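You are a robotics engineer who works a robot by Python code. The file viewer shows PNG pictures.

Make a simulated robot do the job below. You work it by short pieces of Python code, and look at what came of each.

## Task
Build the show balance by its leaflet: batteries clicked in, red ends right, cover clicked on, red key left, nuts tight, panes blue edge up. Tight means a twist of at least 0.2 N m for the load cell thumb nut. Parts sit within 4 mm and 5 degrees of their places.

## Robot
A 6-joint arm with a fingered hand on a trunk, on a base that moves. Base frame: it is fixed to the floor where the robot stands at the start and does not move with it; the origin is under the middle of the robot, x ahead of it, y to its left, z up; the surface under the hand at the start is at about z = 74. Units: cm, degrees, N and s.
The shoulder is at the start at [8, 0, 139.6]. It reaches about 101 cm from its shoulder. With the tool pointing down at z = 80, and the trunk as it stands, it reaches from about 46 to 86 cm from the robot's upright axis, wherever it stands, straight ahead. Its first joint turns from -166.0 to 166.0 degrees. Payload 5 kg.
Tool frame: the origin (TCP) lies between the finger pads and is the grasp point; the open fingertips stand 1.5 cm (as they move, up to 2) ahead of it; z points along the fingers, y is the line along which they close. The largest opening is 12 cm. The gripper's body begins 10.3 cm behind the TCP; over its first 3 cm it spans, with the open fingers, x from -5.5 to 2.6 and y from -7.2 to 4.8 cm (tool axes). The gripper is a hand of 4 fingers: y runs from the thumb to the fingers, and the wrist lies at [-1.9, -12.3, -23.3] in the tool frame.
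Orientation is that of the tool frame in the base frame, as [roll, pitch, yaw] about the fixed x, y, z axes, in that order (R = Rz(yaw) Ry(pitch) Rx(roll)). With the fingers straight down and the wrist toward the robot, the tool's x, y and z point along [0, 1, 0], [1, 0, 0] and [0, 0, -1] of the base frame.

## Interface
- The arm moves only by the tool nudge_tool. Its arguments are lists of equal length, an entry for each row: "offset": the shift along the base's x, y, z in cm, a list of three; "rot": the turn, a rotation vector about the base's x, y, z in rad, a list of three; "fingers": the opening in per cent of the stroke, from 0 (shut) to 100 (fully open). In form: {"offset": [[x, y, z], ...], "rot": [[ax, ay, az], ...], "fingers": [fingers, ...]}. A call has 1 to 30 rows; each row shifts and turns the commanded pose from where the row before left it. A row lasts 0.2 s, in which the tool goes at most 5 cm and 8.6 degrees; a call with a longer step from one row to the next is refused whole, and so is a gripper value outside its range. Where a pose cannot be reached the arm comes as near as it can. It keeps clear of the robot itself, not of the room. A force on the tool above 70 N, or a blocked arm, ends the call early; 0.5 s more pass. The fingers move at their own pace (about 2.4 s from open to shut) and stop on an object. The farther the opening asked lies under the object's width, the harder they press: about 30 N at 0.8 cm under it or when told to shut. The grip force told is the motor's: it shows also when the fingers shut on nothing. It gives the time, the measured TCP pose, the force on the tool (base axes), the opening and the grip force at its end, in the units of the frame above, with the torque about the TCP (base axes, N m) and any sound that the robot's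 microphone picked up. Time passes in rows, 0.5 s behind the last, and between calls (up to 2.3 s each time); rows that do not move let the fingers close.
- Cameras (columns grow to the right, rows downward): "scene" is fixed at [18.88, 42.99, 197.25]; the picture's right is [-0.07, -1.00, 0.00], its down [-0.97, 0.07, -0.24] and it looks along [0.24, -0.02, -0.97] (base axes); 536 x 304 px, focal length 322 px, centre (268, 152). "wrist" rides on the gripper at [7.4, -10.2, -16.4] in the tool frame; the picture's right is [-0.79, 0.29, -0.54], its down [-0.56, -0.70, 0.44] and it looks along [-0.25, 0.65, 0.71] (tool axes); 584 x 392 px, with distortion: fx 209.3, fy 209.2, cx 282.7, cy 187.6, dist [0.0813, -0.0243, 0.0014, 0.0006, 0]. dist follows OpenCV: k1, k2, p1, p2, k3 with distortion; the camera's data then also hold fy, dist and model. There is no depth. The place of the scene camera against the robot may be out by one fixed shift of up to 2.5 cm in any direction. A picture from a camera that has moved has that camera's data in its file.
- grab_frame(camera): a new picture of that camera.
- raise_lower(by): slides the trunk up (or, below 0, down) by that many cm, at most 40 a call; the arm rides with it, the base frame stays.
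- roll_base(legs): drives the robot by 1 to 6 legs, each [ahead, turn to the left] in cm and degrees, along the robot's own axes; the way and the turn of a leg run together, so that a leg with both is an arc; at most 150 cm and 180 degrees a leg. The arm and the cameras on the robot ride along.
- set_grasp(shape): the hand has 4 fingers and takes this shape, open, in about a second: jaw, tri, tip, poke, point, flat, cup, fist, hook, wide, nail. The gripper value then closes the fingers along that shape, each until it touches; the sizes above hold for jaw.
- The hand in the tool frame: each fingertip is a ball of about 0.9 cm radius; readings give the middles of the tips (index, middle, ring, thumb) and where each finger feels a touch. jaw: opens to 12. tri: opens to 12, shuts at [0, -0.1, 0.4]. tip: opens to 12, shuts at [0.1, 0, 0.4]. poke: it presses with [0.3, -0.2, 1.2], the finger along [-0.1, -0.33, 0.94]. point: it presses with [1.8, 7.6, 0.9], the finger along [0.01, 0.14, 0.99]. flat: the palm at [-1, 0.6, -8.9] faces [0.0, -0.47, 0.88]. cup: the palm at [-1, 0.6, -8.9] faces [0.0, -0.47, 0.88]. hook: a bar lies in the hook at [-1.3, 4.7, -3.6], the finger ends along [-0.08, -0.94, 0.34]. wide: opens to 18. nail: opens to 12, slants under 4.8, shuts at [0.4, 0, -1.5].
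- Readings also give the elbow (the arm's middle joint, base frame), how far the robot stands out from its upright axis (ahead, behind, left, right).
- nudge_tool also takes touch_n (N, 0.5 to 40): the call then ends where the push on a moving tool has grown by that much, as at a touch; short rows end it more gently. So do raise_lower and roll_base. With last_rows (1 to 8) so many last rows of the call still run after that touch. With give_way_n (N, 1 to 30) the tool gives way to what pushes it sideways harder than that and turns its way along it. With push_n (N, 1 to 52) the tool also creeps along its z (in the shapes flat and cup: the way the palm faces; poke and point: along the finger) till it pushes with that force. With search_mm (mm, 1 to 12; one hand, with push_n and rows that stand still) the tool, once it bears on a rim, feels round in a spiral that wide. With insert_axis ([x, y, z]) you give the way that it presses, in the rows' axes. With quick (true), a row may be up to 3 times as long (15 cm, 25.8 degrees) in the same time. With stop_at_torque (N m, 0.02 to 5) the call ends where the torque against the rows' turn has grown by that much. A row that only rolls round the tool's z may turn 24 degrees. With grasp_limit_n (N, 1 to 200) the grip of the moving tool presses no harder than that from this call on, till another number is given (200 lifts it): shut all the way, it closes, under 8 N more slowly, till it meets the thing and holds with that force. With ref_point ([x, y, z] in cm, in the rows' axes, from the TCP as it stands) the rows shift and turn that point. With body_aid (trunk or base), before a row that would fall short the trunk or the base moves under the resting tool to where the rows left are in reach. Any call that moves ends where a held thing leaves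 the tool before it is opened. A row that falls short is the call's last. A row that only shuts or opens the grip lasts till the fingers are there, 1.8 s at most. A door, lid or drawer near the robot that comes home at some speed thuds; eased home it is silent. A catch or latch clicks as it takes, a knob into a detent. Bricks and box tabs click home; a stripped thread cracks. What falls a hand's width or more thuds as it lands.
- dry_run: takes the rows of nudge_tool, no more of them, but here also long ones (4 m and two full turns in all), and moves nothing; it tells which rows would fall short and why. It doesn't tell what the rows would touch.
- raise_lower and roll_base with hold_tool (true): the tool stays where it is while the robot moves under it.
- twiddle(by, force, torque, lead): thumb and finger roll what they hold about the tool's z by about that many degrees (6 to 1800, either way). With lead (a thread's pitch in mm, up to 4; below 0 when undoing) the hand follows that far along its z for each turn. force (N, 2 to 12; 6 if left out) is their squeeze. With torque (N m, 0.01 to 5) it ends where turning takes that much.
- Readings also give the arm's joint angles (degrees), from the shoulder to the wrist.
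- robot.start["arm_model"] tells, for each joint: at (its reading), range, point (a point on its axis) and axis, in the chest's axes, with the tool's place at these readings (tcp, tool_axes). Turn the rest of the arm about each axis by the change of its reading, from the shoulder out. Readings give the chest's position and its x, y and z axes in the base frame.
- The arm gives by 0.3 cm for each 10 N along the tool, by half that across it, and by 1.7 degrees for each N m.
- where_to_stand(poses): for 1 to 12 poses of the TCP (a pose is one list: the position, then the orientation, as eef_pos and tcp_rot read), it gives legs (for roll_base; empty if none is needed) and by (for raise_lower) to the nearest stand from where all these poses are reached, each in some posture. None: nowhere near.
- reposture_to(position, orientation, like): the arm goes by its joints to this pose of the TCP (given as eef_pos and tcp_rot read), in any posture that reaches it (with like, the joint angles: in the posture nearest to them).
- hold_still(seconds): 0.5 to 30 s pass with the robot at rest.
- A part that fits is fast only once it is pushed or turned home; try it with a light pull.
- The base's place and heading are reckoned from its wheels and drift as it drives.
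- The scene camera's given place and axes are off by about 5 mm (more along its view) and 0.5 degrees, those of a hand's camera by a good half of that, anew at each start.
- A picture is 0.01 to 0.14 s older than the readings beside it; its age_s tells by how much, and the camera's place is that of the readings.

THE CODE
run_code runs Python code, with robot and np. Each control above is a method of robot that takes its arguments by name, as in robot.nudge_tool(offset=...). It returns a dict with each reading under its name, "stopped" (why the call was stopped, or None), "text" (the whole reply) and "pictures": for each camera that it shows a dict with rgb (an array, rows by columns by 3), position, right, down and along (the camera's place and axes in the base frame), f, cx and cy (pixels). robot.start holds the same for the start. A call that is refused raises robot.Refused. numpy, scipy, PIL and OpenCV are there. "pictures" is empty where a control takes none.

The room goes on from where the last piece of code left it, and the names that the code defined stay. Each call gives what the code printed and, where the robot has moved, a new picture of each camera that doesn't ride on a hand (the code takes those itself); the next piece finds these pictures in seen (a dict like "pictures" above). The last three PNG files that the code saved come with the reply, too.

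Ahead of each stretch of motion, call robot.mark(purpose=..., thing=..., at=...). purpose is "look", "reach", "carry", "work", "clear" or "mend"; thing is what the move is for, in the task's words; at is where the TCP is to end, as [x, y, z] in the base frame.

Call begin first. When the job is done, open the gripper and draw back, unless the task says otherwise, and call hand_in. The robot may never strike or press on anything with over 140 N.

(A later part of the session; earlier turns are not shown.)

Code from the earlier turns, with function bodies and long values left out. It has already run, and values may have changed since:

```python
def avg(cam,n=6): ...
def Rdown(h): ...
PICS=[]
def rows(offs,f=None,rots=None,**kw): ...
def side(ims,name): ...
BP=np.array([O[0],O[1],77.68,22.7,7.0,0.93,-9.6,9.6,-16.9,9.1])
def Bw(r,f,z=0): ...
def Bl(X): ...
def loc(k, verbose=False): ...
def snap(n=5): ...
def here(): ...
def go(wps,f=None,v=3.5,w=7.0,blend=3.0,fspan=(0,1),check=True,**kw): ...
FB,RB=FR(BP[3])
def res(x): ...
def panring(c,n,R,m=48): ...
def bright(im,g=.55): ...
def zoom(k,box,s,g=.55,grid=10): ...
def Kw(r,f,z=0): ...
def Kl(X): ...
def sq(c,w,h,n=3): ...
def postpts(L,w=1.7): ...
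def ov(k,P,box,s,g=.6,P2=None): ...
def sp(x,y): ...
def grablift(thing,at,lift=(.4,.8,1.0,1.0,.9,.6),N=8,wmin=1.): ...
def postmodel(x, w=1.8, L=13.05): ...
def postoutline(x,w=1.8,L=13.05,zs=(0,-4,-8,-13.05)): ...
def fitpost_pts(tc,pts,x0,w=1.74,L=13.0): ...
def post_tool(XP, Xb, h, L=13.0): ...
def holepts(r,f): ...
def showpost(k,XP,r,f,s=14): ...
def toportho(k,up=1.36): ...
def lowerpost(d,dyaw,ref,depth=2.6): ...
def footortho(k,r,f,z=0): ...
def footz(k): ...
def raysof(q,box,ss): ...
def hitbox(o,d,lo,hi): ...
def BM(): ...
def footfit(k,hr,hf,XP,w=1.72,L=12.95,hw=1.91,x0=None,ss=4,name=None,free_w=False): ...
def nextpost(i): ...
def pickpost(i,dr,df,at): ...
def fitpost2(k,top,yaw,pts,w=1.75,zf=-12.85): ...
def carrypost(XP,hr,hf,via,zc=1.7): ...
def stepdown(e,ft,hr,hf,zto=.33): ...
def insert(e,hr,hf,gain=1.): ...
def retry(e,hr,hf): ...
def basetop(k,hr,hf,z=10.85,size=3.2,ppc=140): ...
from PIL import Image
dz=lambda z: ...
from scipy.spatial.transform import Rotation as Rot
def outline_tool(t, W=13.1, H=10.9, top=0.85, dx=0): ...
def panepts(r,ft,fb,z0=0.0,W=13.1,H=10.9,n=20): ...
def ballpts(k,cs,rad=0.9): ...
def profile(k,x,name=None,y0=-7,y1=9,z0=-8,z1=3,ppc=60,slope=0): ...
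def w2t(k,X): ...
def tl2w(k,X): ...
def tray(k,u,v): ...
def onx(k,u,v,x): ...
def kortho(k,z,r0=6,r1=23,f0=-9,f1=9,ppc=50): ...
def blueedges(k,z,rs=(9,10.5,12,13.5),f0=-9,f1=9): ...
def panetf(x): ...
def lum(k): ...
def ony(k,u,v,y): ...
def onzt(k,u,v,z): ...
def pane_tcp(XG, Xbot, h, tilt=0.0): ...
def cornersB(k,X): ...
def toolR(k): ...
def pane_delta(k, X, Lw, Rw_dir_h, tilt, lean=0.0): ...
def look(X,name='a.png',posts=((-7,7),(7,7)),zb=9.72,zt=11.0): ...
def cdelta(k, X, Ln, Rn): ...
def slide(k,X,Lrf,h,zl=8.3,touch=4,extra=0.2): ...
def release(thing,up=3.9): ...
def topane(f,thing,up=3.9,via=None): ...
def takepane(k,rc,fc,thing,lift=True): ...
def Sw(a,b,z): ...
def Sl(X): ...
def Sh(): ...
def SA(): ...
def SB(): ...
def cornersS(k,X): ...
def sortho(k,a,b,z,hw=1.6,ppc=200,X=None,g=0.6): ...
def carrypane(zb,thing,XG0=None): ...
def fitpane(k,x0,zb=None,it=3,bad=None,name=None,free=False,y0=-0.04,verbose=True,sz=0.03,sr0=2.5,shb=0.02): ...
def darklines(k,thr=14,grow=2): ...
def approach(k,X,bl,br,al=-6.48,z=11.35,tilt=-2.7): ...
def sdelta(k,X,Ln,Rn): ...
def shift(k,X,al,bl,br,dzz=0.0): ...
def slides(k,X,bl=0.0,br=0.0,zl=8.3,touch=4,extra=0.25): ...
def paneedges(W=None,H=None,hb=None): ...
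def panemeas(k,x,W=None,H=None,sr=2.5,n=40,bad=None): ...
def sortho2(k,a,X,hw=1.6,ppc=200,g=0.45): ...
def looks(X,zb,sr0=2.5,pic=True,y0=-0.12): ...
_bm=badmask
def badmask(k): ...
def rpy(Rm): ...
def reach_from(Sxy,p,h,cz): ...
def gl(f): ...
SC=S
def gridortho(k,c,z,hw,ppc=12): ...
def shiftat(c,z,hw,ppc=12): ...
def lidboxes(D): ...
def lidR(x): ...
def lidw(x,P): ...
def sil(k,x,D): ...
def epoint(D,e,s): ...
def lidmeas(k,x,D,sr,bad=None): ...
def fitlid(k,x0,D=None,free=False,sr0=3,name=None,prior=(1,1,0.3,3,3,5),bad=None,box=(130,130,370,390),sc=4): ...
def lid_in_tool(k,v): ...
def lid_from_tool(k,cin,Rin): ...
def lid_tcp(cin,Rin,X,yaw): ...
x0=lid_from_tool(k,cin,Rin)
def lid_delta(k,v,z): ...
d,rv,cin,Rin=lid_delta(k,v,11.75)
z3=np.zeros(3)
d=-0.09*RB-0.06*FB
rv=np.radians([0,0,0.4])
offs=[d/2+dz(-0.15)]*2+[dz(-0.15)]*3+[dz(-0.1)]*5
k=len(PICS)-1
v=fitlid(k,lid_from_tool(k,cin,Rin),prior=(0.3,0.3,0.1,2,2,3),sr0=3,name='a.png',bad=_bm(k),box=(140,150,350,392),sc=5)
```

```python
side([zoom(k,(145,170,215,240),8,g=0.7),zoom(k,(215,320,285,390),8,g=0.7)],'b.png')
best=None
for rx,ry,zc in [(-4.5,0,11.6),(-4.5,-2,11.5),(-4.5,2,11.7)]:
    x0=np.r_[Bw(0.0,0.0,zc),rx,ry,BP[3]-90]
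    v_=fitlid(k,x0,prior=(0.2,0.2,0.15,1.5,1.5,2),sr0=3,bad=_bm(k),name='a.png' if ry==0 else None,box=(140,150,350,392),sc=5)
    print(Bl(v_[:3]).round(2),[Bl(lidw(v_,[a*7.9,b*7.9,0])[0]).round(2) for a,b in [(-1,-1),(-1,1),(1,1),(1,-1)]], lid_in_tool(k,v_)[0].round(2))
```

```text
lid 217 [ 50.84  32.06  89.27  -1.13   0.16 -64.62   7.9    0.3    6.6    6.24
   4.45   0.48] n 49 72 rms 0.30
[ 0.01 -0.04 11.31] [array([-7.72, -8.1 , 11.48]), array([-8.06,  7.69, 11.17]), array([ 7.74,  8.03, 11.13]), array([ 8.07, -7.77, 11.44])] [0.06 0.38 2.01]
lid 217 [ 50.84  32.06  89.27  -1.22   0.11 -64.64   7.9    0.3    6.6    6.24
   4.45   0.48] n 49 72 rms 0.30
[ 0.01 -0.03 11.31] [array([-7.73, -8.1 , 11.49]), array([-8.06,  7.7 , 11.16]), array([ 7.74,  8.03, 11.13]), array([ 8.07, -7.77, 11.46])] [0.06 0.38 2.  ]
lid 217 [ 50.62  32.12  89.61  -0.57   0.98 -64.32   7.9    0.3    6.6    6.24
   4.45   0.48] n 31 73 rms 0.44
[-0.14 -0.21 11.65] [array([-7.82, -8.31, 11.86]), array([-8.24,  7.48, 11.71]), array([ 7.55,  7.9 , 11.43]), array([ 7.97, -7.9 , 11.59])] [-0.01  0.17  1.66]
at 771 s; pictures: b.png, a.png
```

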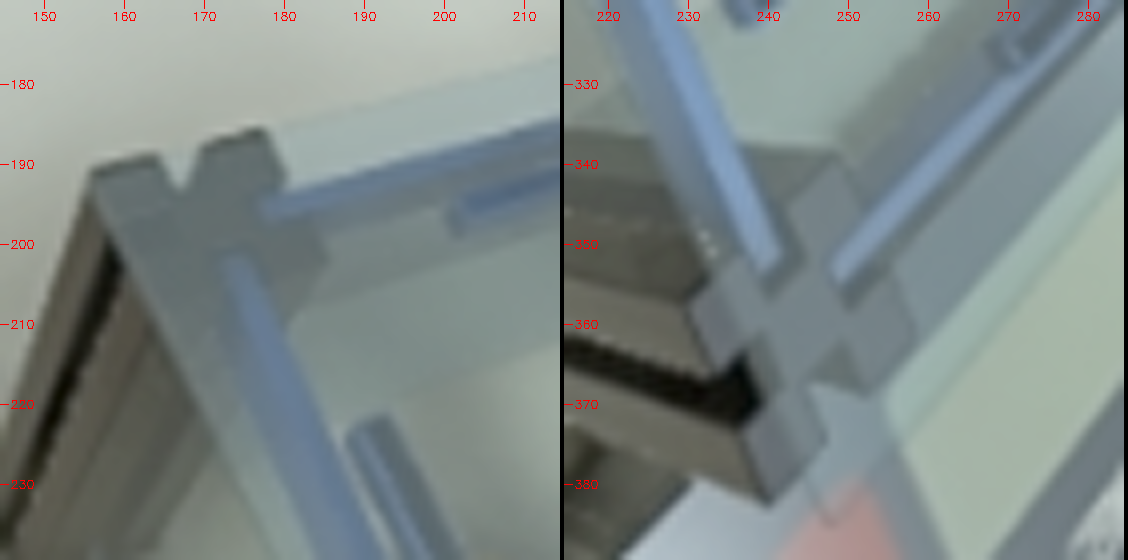

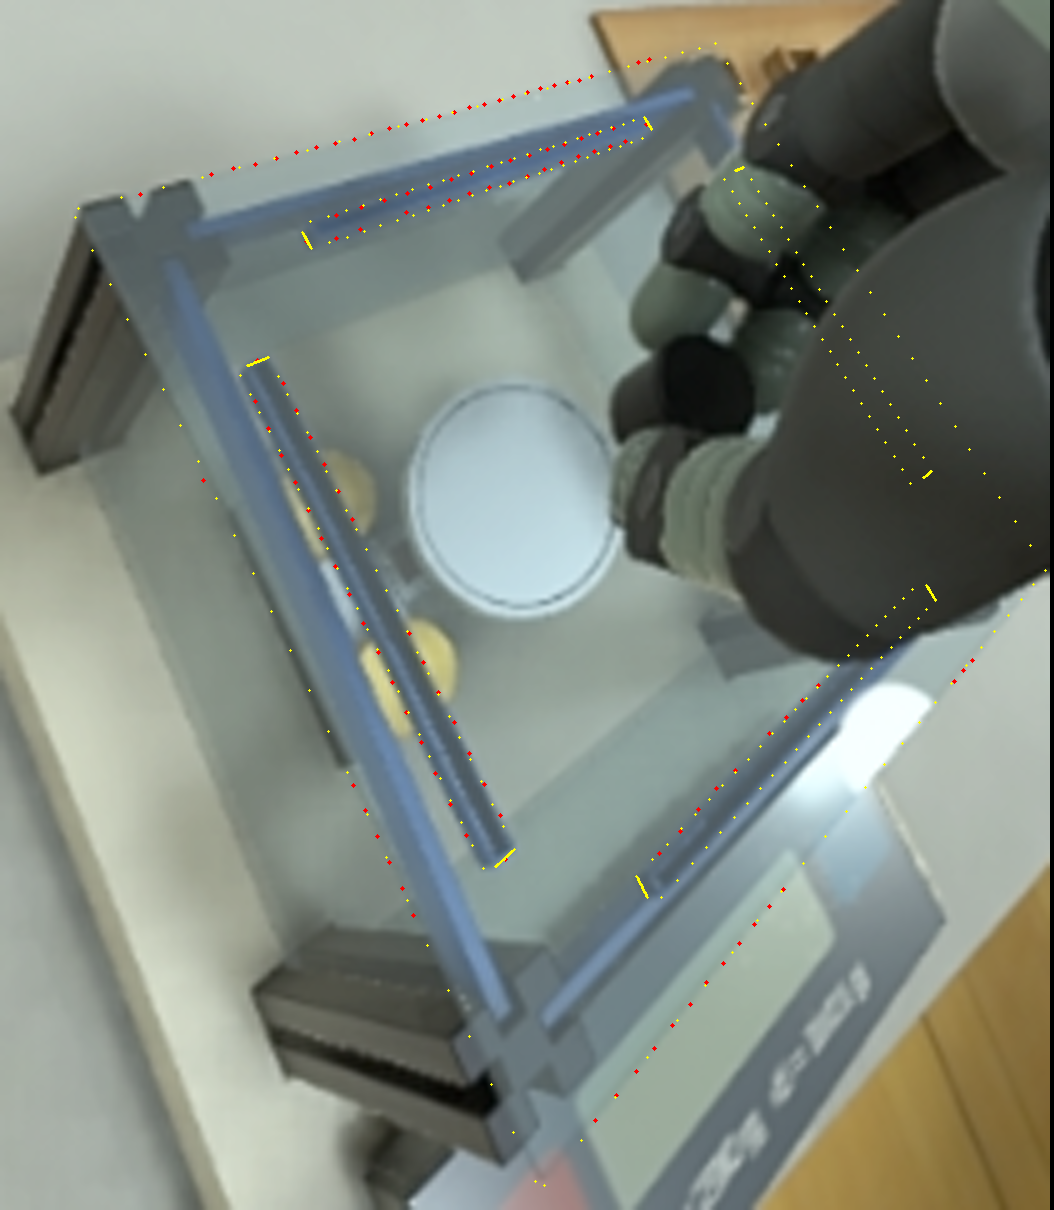

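```python
v=np.array([50.84,32.06,89.27,-1.13,0.16,-64.62]); cin,Rin=lid_in_tool(k,v)
d=0.1*FB; rv=np.radians([0,0,-1.2])
r=rows([dz(0.15),d/2,d/2],0,rots=[z3,rv/2,rv/2])
r=rows([dz(-0.1)]*9,0,touch_n=4.5)
snap(9);k=len(PICS)-1;loc(k)
v=fitlid(k,lid_from_tool(k,cin,Rin),prior=(0.3,0.3,0.15,1.5,1.5,2),sr0=3,name='a.png',bad=_bm(k),box=(140,150,350,392),sc=5)
side([sortho(k,a,b,11.0,ppc=130) for a,b in [(-7,7),(7,7),(-7,-7)]],'b.png')
print(Bl(v[:3]),v[5]-(BP[3]-90),[Bl(lidw(v,[a*7.9,b*7.9,0])[0]).round(2) for a,b in [(-1,-1),(-1,1),(1,1),(1,-1)]])
```

```text
t771.4 pos [50.45, 32.31, 91.18] h -32.5 z [0.007, -0.015, -1.0] F [-0.9, 0.0, -0.8] M [0.03, 0.0, -0.04] w 1.83 gf 15.2 stop: None
    fingertips: [[1.17, 1.97, 0.5], [-1.18, 1.8, 0.42], [-3.32, -0.58, -7.82], [0.12, -1.46, 0.21]]
    touch: [[0.76, 1.5, 0.48], [-0.68, 1.4, 0.44], -, [0.15, -0.63, 0.24]]
    joints allow a turn about the tool's z of: [60.0, -30.0]
t773.3 pos [50.51, 32.36, 90.96] h -32.7 z [0.01, -0.013, -1.0] F [-0.2, -0.4, -0.4] M [0.04, -0.06, 0.0] w 1.85 gf 15.2 stop: stopped in row 7: the force on the tool changed by as much as was asked; the commanded pose now lies on the row's line, as far along as the tool got
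    fingertips: [[1.13, 1.89, 0.42], [-1.18, 1.8, 0.42], [-3.32, -0.58, -7.82], [0.12, -1.46, 0.21]]
    touch: [[0.77, 1.38, 0.58], [-0.59, 1.44, 0.53], -, [0.15, -0.69, 0.16]]
    joints allow a turn about the tool's z of: [60.0, -40.0]
    stopped in row 7: the force on the tool changed by as much as was asked; the commanded pose now lies on the row's line, as far along as the tool got
pic 218
loc 218 [ 0.013 -0.148  0.014 -0.037  0.008  0.065] 13 rms 0.58
lid 218 [ 50.97  32.07  89.04   0.46   0.16 -65.57   7.9    0.3    6.6    6.28
   4.45   0.48] n 33 73 rms 0.32
[ 0.055  0.082 11.078] 0.26252250599785043 [array([-7.81, -7.85, 11.04]), array([-7.88,  7.95, 11.16]), array([ 7.92,  8.02, 11.12]), array([ 7.99, -7.78, 10.99])]
at 773 s; pictures: scene, a.png, b.png
```

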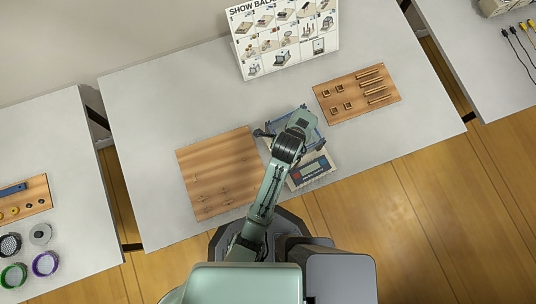

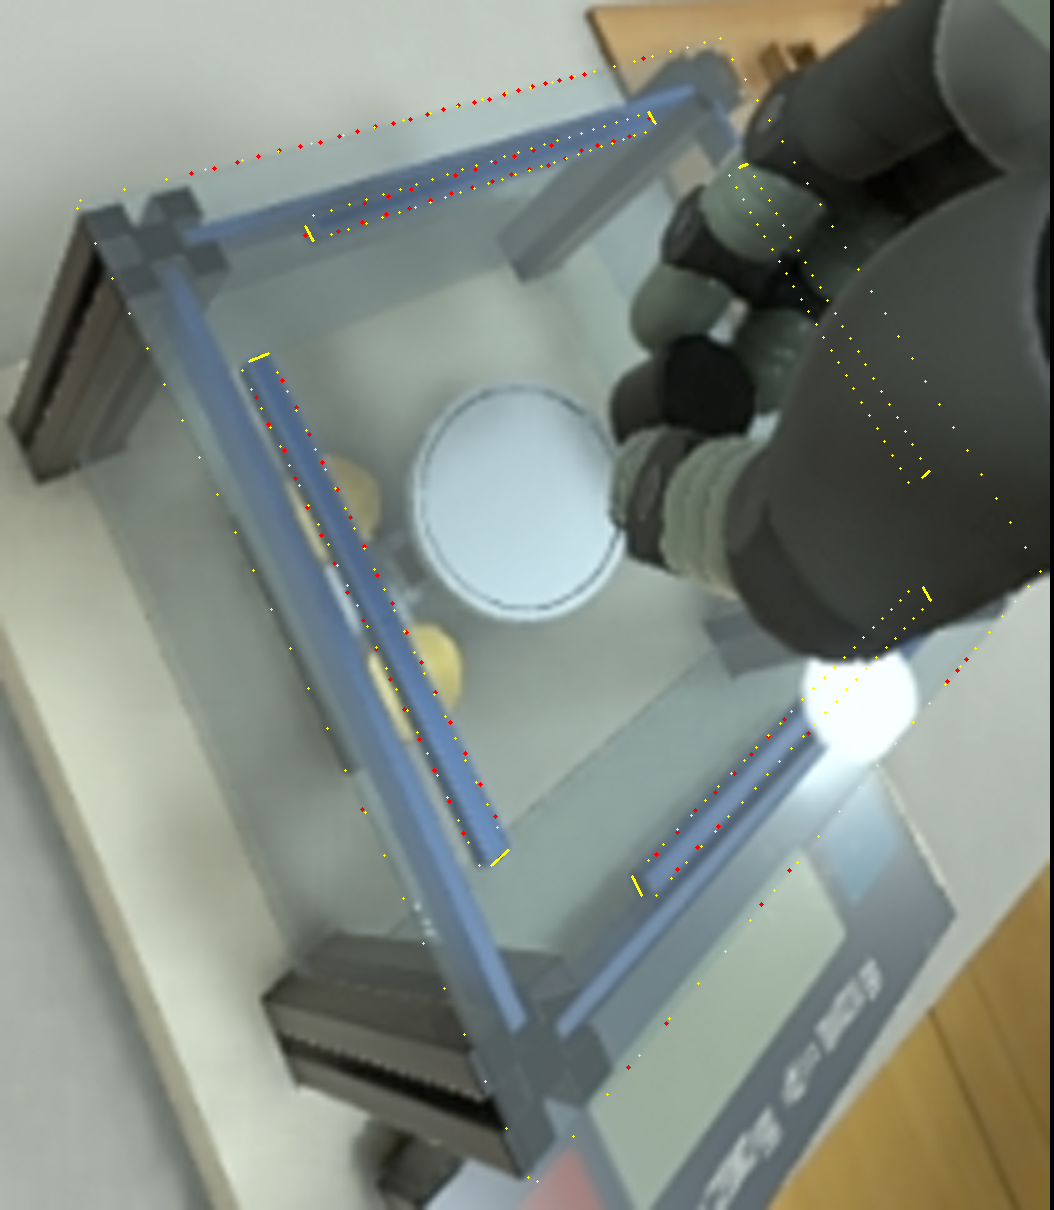

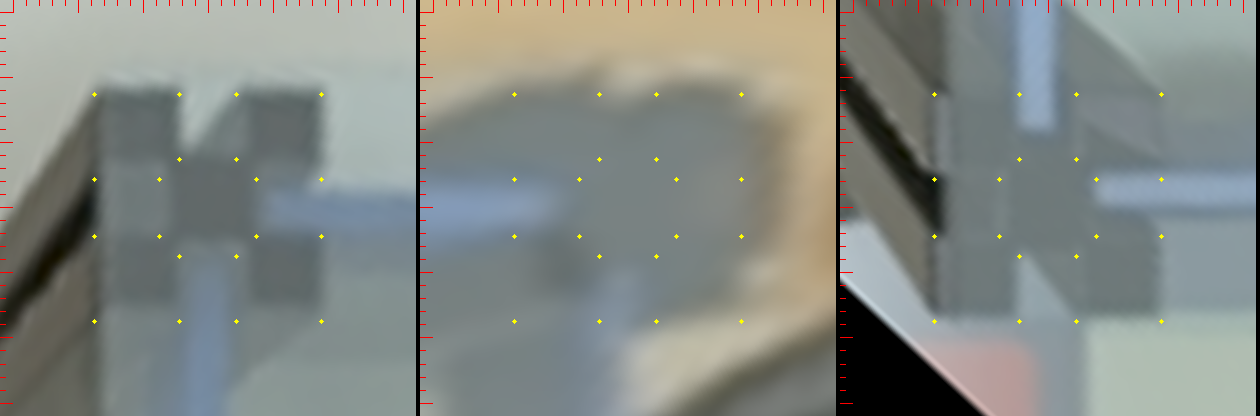

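```python
p0,R0=here()
robot.mark(purpose='clear',thing='lid',at=(p0+dz(7)).round(1).tolist())
r=rows([dz(0),dz(0.03),dz(0.05)],[30,36,37])
r=rows([dz(0.4),dz(0.9),dz(1.5),dz(1.7),dz(1.5),dz(0.9)],37)
snap(9);k=len(PICS)-1;loc(k)
v=fitlid(k,np.r_[Bw(0.05,0.08,11.03),0,0,BP[3]-90+0.2],prior=(0.3,0.3,0.15,1.5,1.5,2),sr0=2.5,name='a.png',bad=_bm(k),box=(130,160,330,380),sc=5)
side([sortho(k,a,b,11.0,ppc=130) for a,b in [(-7,7),(7,7),(-7,-7),(7,-7)]],'b.png')
print(Bl(v[:3]),v[5]-(BP[3]-90),[Bl(lidw(v,[a*7.9,b*7.9,0])[0]).round(2) for a,b in [(-1,-1),(-1,1),(1,1),(1,-1)]])
```

```text
t775.4 pos [50.5, 32.25, 91.04] h -32.6 z [0.006, -0.016, -1.0] F [-0.4, 0.8, 0.5] M [0.03, 0.0, -0.02] w 4.32 gf 0.0 stop: None
    fingertips: [[1.15, 3.11, 0.49], [-1.05, 3.09, 0.49], [-3.34, -0.85, -6.53], [0.04, -3.19, 0.35]]
    joints allow a turn about the tool's z of: [60.0, -30.0]
t777.0 pos [50.47, 32.46, 98.04] h -32.7 z [0.007, -0.012, -1.0] F [0.0, 0.4, -0.2] M [0.01, -0.01, 0.0] w 4.36 gf 0.1 stop: None
    fingertips: [[1.15, 3.11, 0.49], [-1.05, 3.09, 0.49], [-3.34, -0.85, -6.53], [0.04, -3.19, 0.35]]
    joints allow a turn about the tool's z of: [50.0, -30.0]
pic 219
loc 219 [-0.018 -0.079 -0.041 -0.016  0.007  0.055] 21 rms 0.41
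lid 219 [ 50.95  32.09  89.12   0.09  -0.4  -65.66   7.9    0.3    6.6    6.24
   4.45   0.48] n 30 74 rms 0.25
[ 0.025  0.076 11.154] 0.178818802496167 [array([-7.85, -7.85, 11.09]), array([-7.9 ,  7.95, 11.11]), array([ 7.9 ,  8.  , 11.22]), array([ 7.95, -7.8 , 11.2 ])]
at 777 s; pictures: scene, a.png, b.png
```

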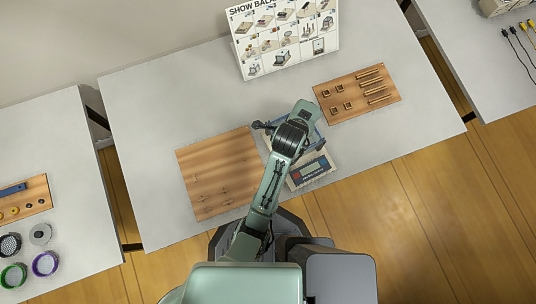

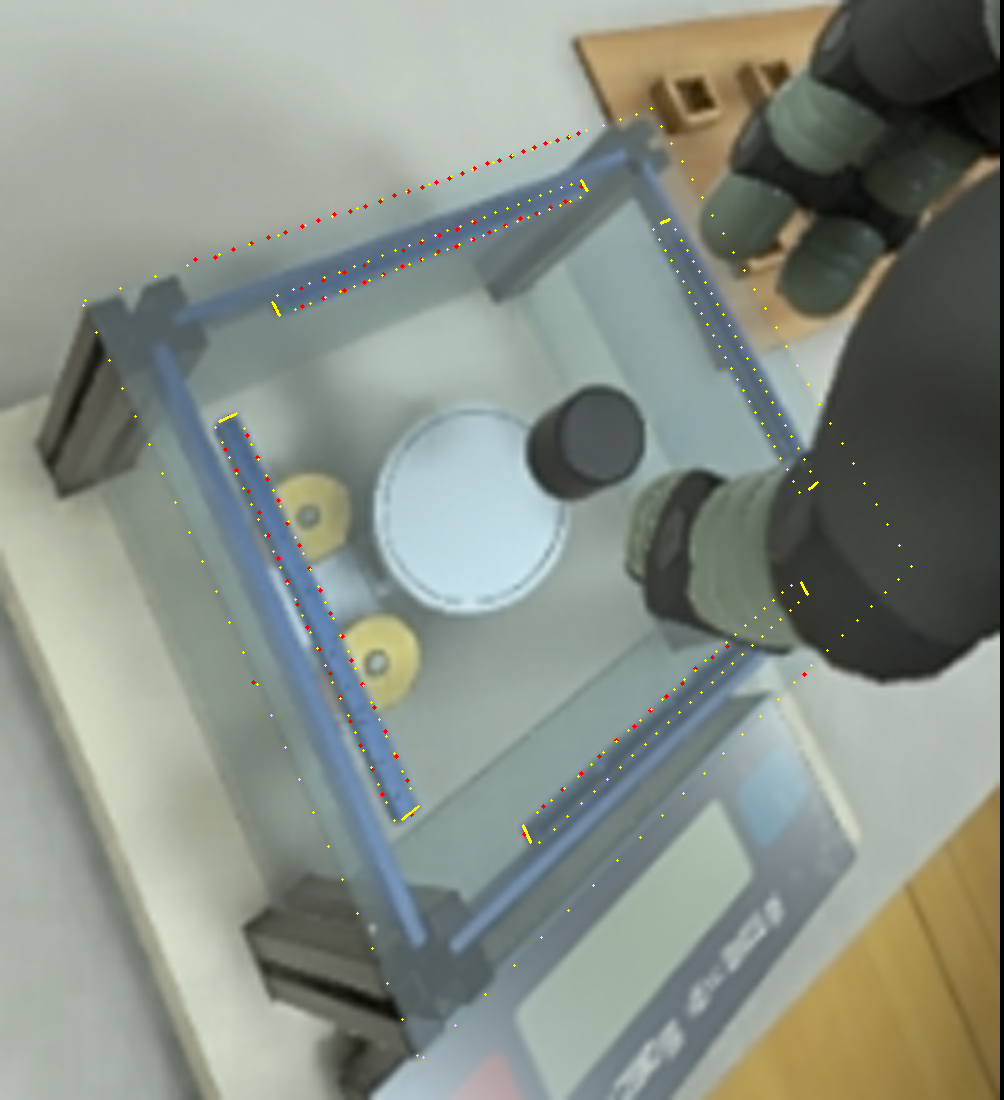

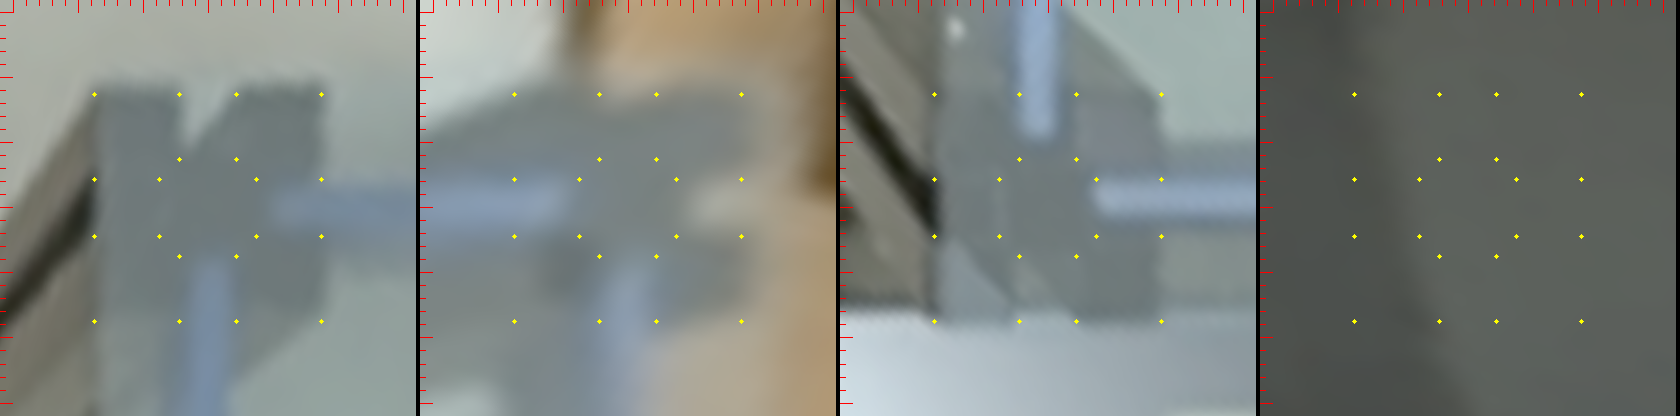

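```python
p0,R0=here()
tgt=np.array([47.0,52.0,103.0])
robot.mark(purpose='clear',thing='show balance',at=tgt.tolist())
r=go([(tgt,Rdown(-20))],f=100,v=3.0)
snap(9);k=len(PICS)-1
Image.fromarray(PICS[k]['rgb']).resize((1168,784),Image.BICUBIC).save('w.png')
SC=avg('scene',8)
Image.fromarray(SC['rgb'][70:220,230:380]).resize((1050,1050),Image.BICUBIC).save('s.png')
```

```text
would fall short: row 8 (row 8: joint 5 at its end (1 is at the shoulder); short by 2.1 cm and 1.0 degrees; the last pose is in reach with the trunk moved by 5.0 cm; with body_aid the robot looks for a place from which the rows are in reach)
fingertips at the last pose, as now bent (base frame): [[50.3, 52.0, 102.4], [49.5, 49.9, 102.4], [45.0, 49.1, 109.5], [43.9, 53.1, 102.5]]
Traceback (most recent call last):
  File "code283", line 4, in <module>
    r=go([(tgt,Rdown(-20))],f=100,v=3.0)
  File "code46", line 14, in go
    if 'every row is in reach' not in d: print(d['text']); raise RuntimeError('out of reach, not moved')
                                                           ^^^^^^^^^^^^^^^^^^^^^^^^^^^^^^^^^^^^^^^^^^^^^
RuntimeError: out of reach, not moved
at 777 s; pictures: scene
```

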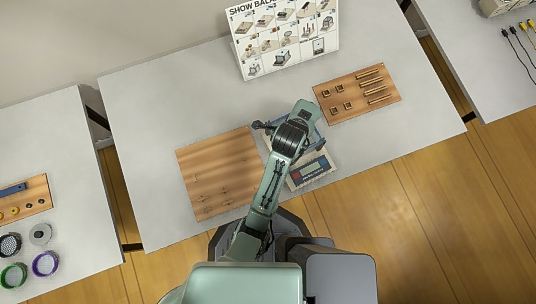

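```python
tgt=np.array([51.0,56.0,99.5])
robot.mark(purpose='clear',thing='show balance',at=tgt.tolist())
r=go([(tgt,Rdown(-25))],f=100,v=3.0)
snap(9);k=len(PICS)-1
Image.fromarray(PICS[k]['rgb']).resize((1168,784),Image.BICUBIC).save('w.png')
SC=avg('scene',8)
Image.fromarray(SC['rgb'][70:220,230:380]).resize((1050,1050),Image.BICUBIC).save('s.png')
```

```text
t779.4 pos [50.88, 55.95, 99.38] h -25.4 z [0.002, -0.001, -1.0] F [0.2, 0.8, -0.2] M [-0.03, -0.01, 0.0] w 11.36 gf 0.0 stop: None
    fingertips: [[1.23, 6.9, 0.38], [-1.1, 6.95, 0.49], [-3.34, -0.85, -6.53], [0.07, -6.98, 0.27]]
    joints allow a turn about the tool's z of: [10.0, -70.0]
pic 220
at 780 s; pictures: scene, w.png, s.png
```

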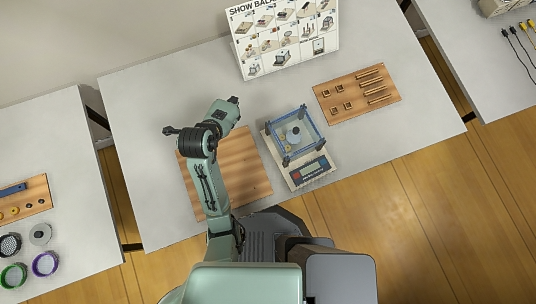

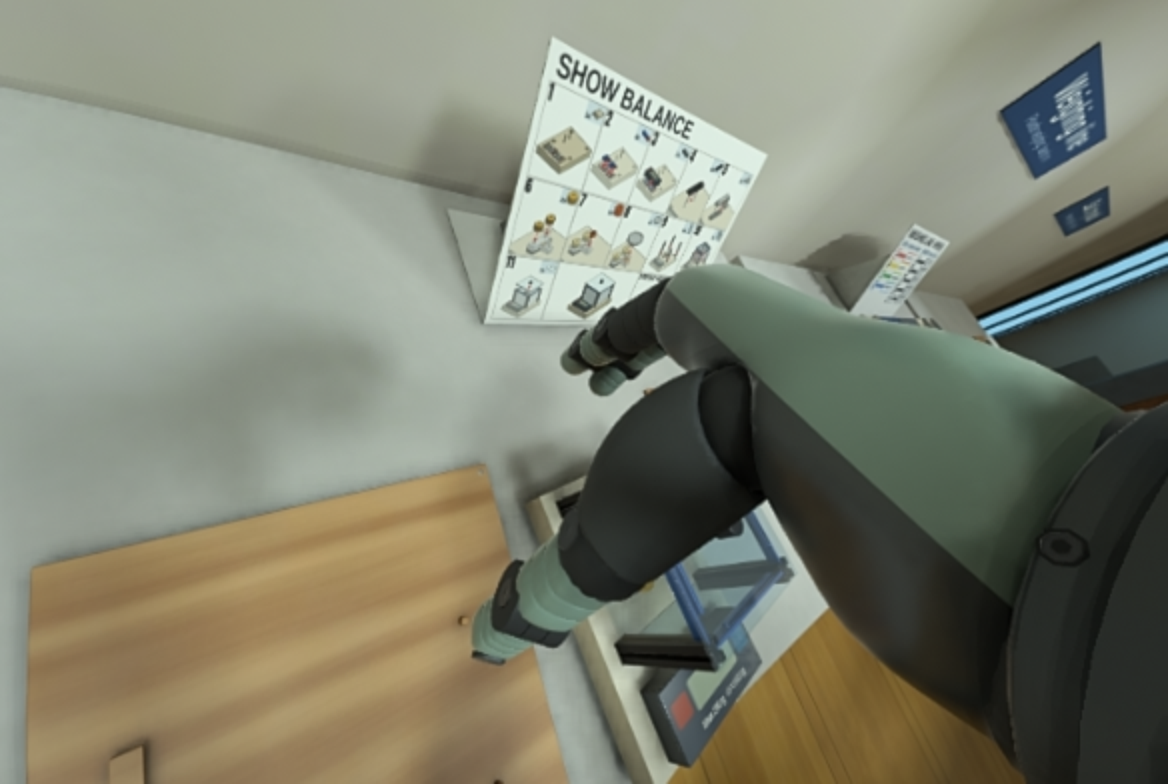

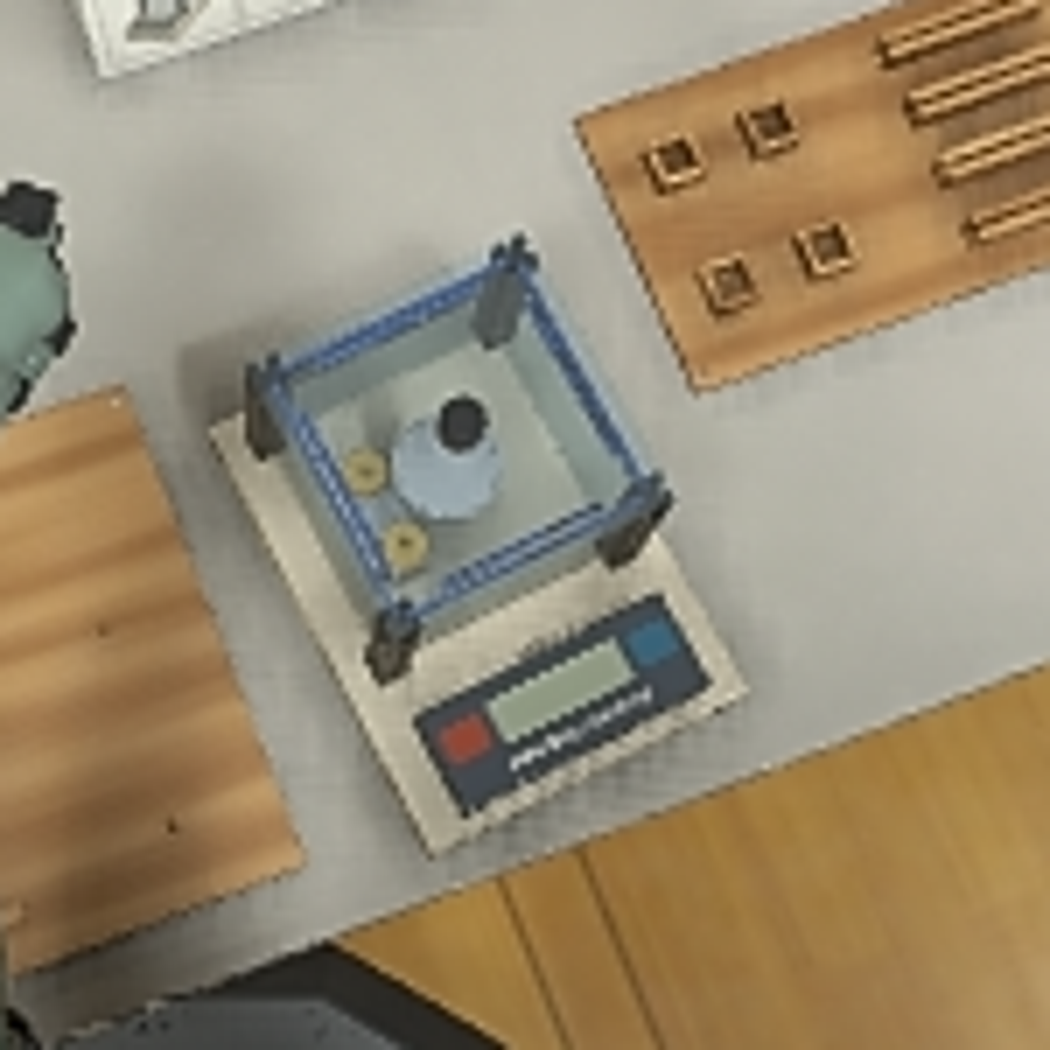

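Request:
hand_in()

```text
Handed in.
```

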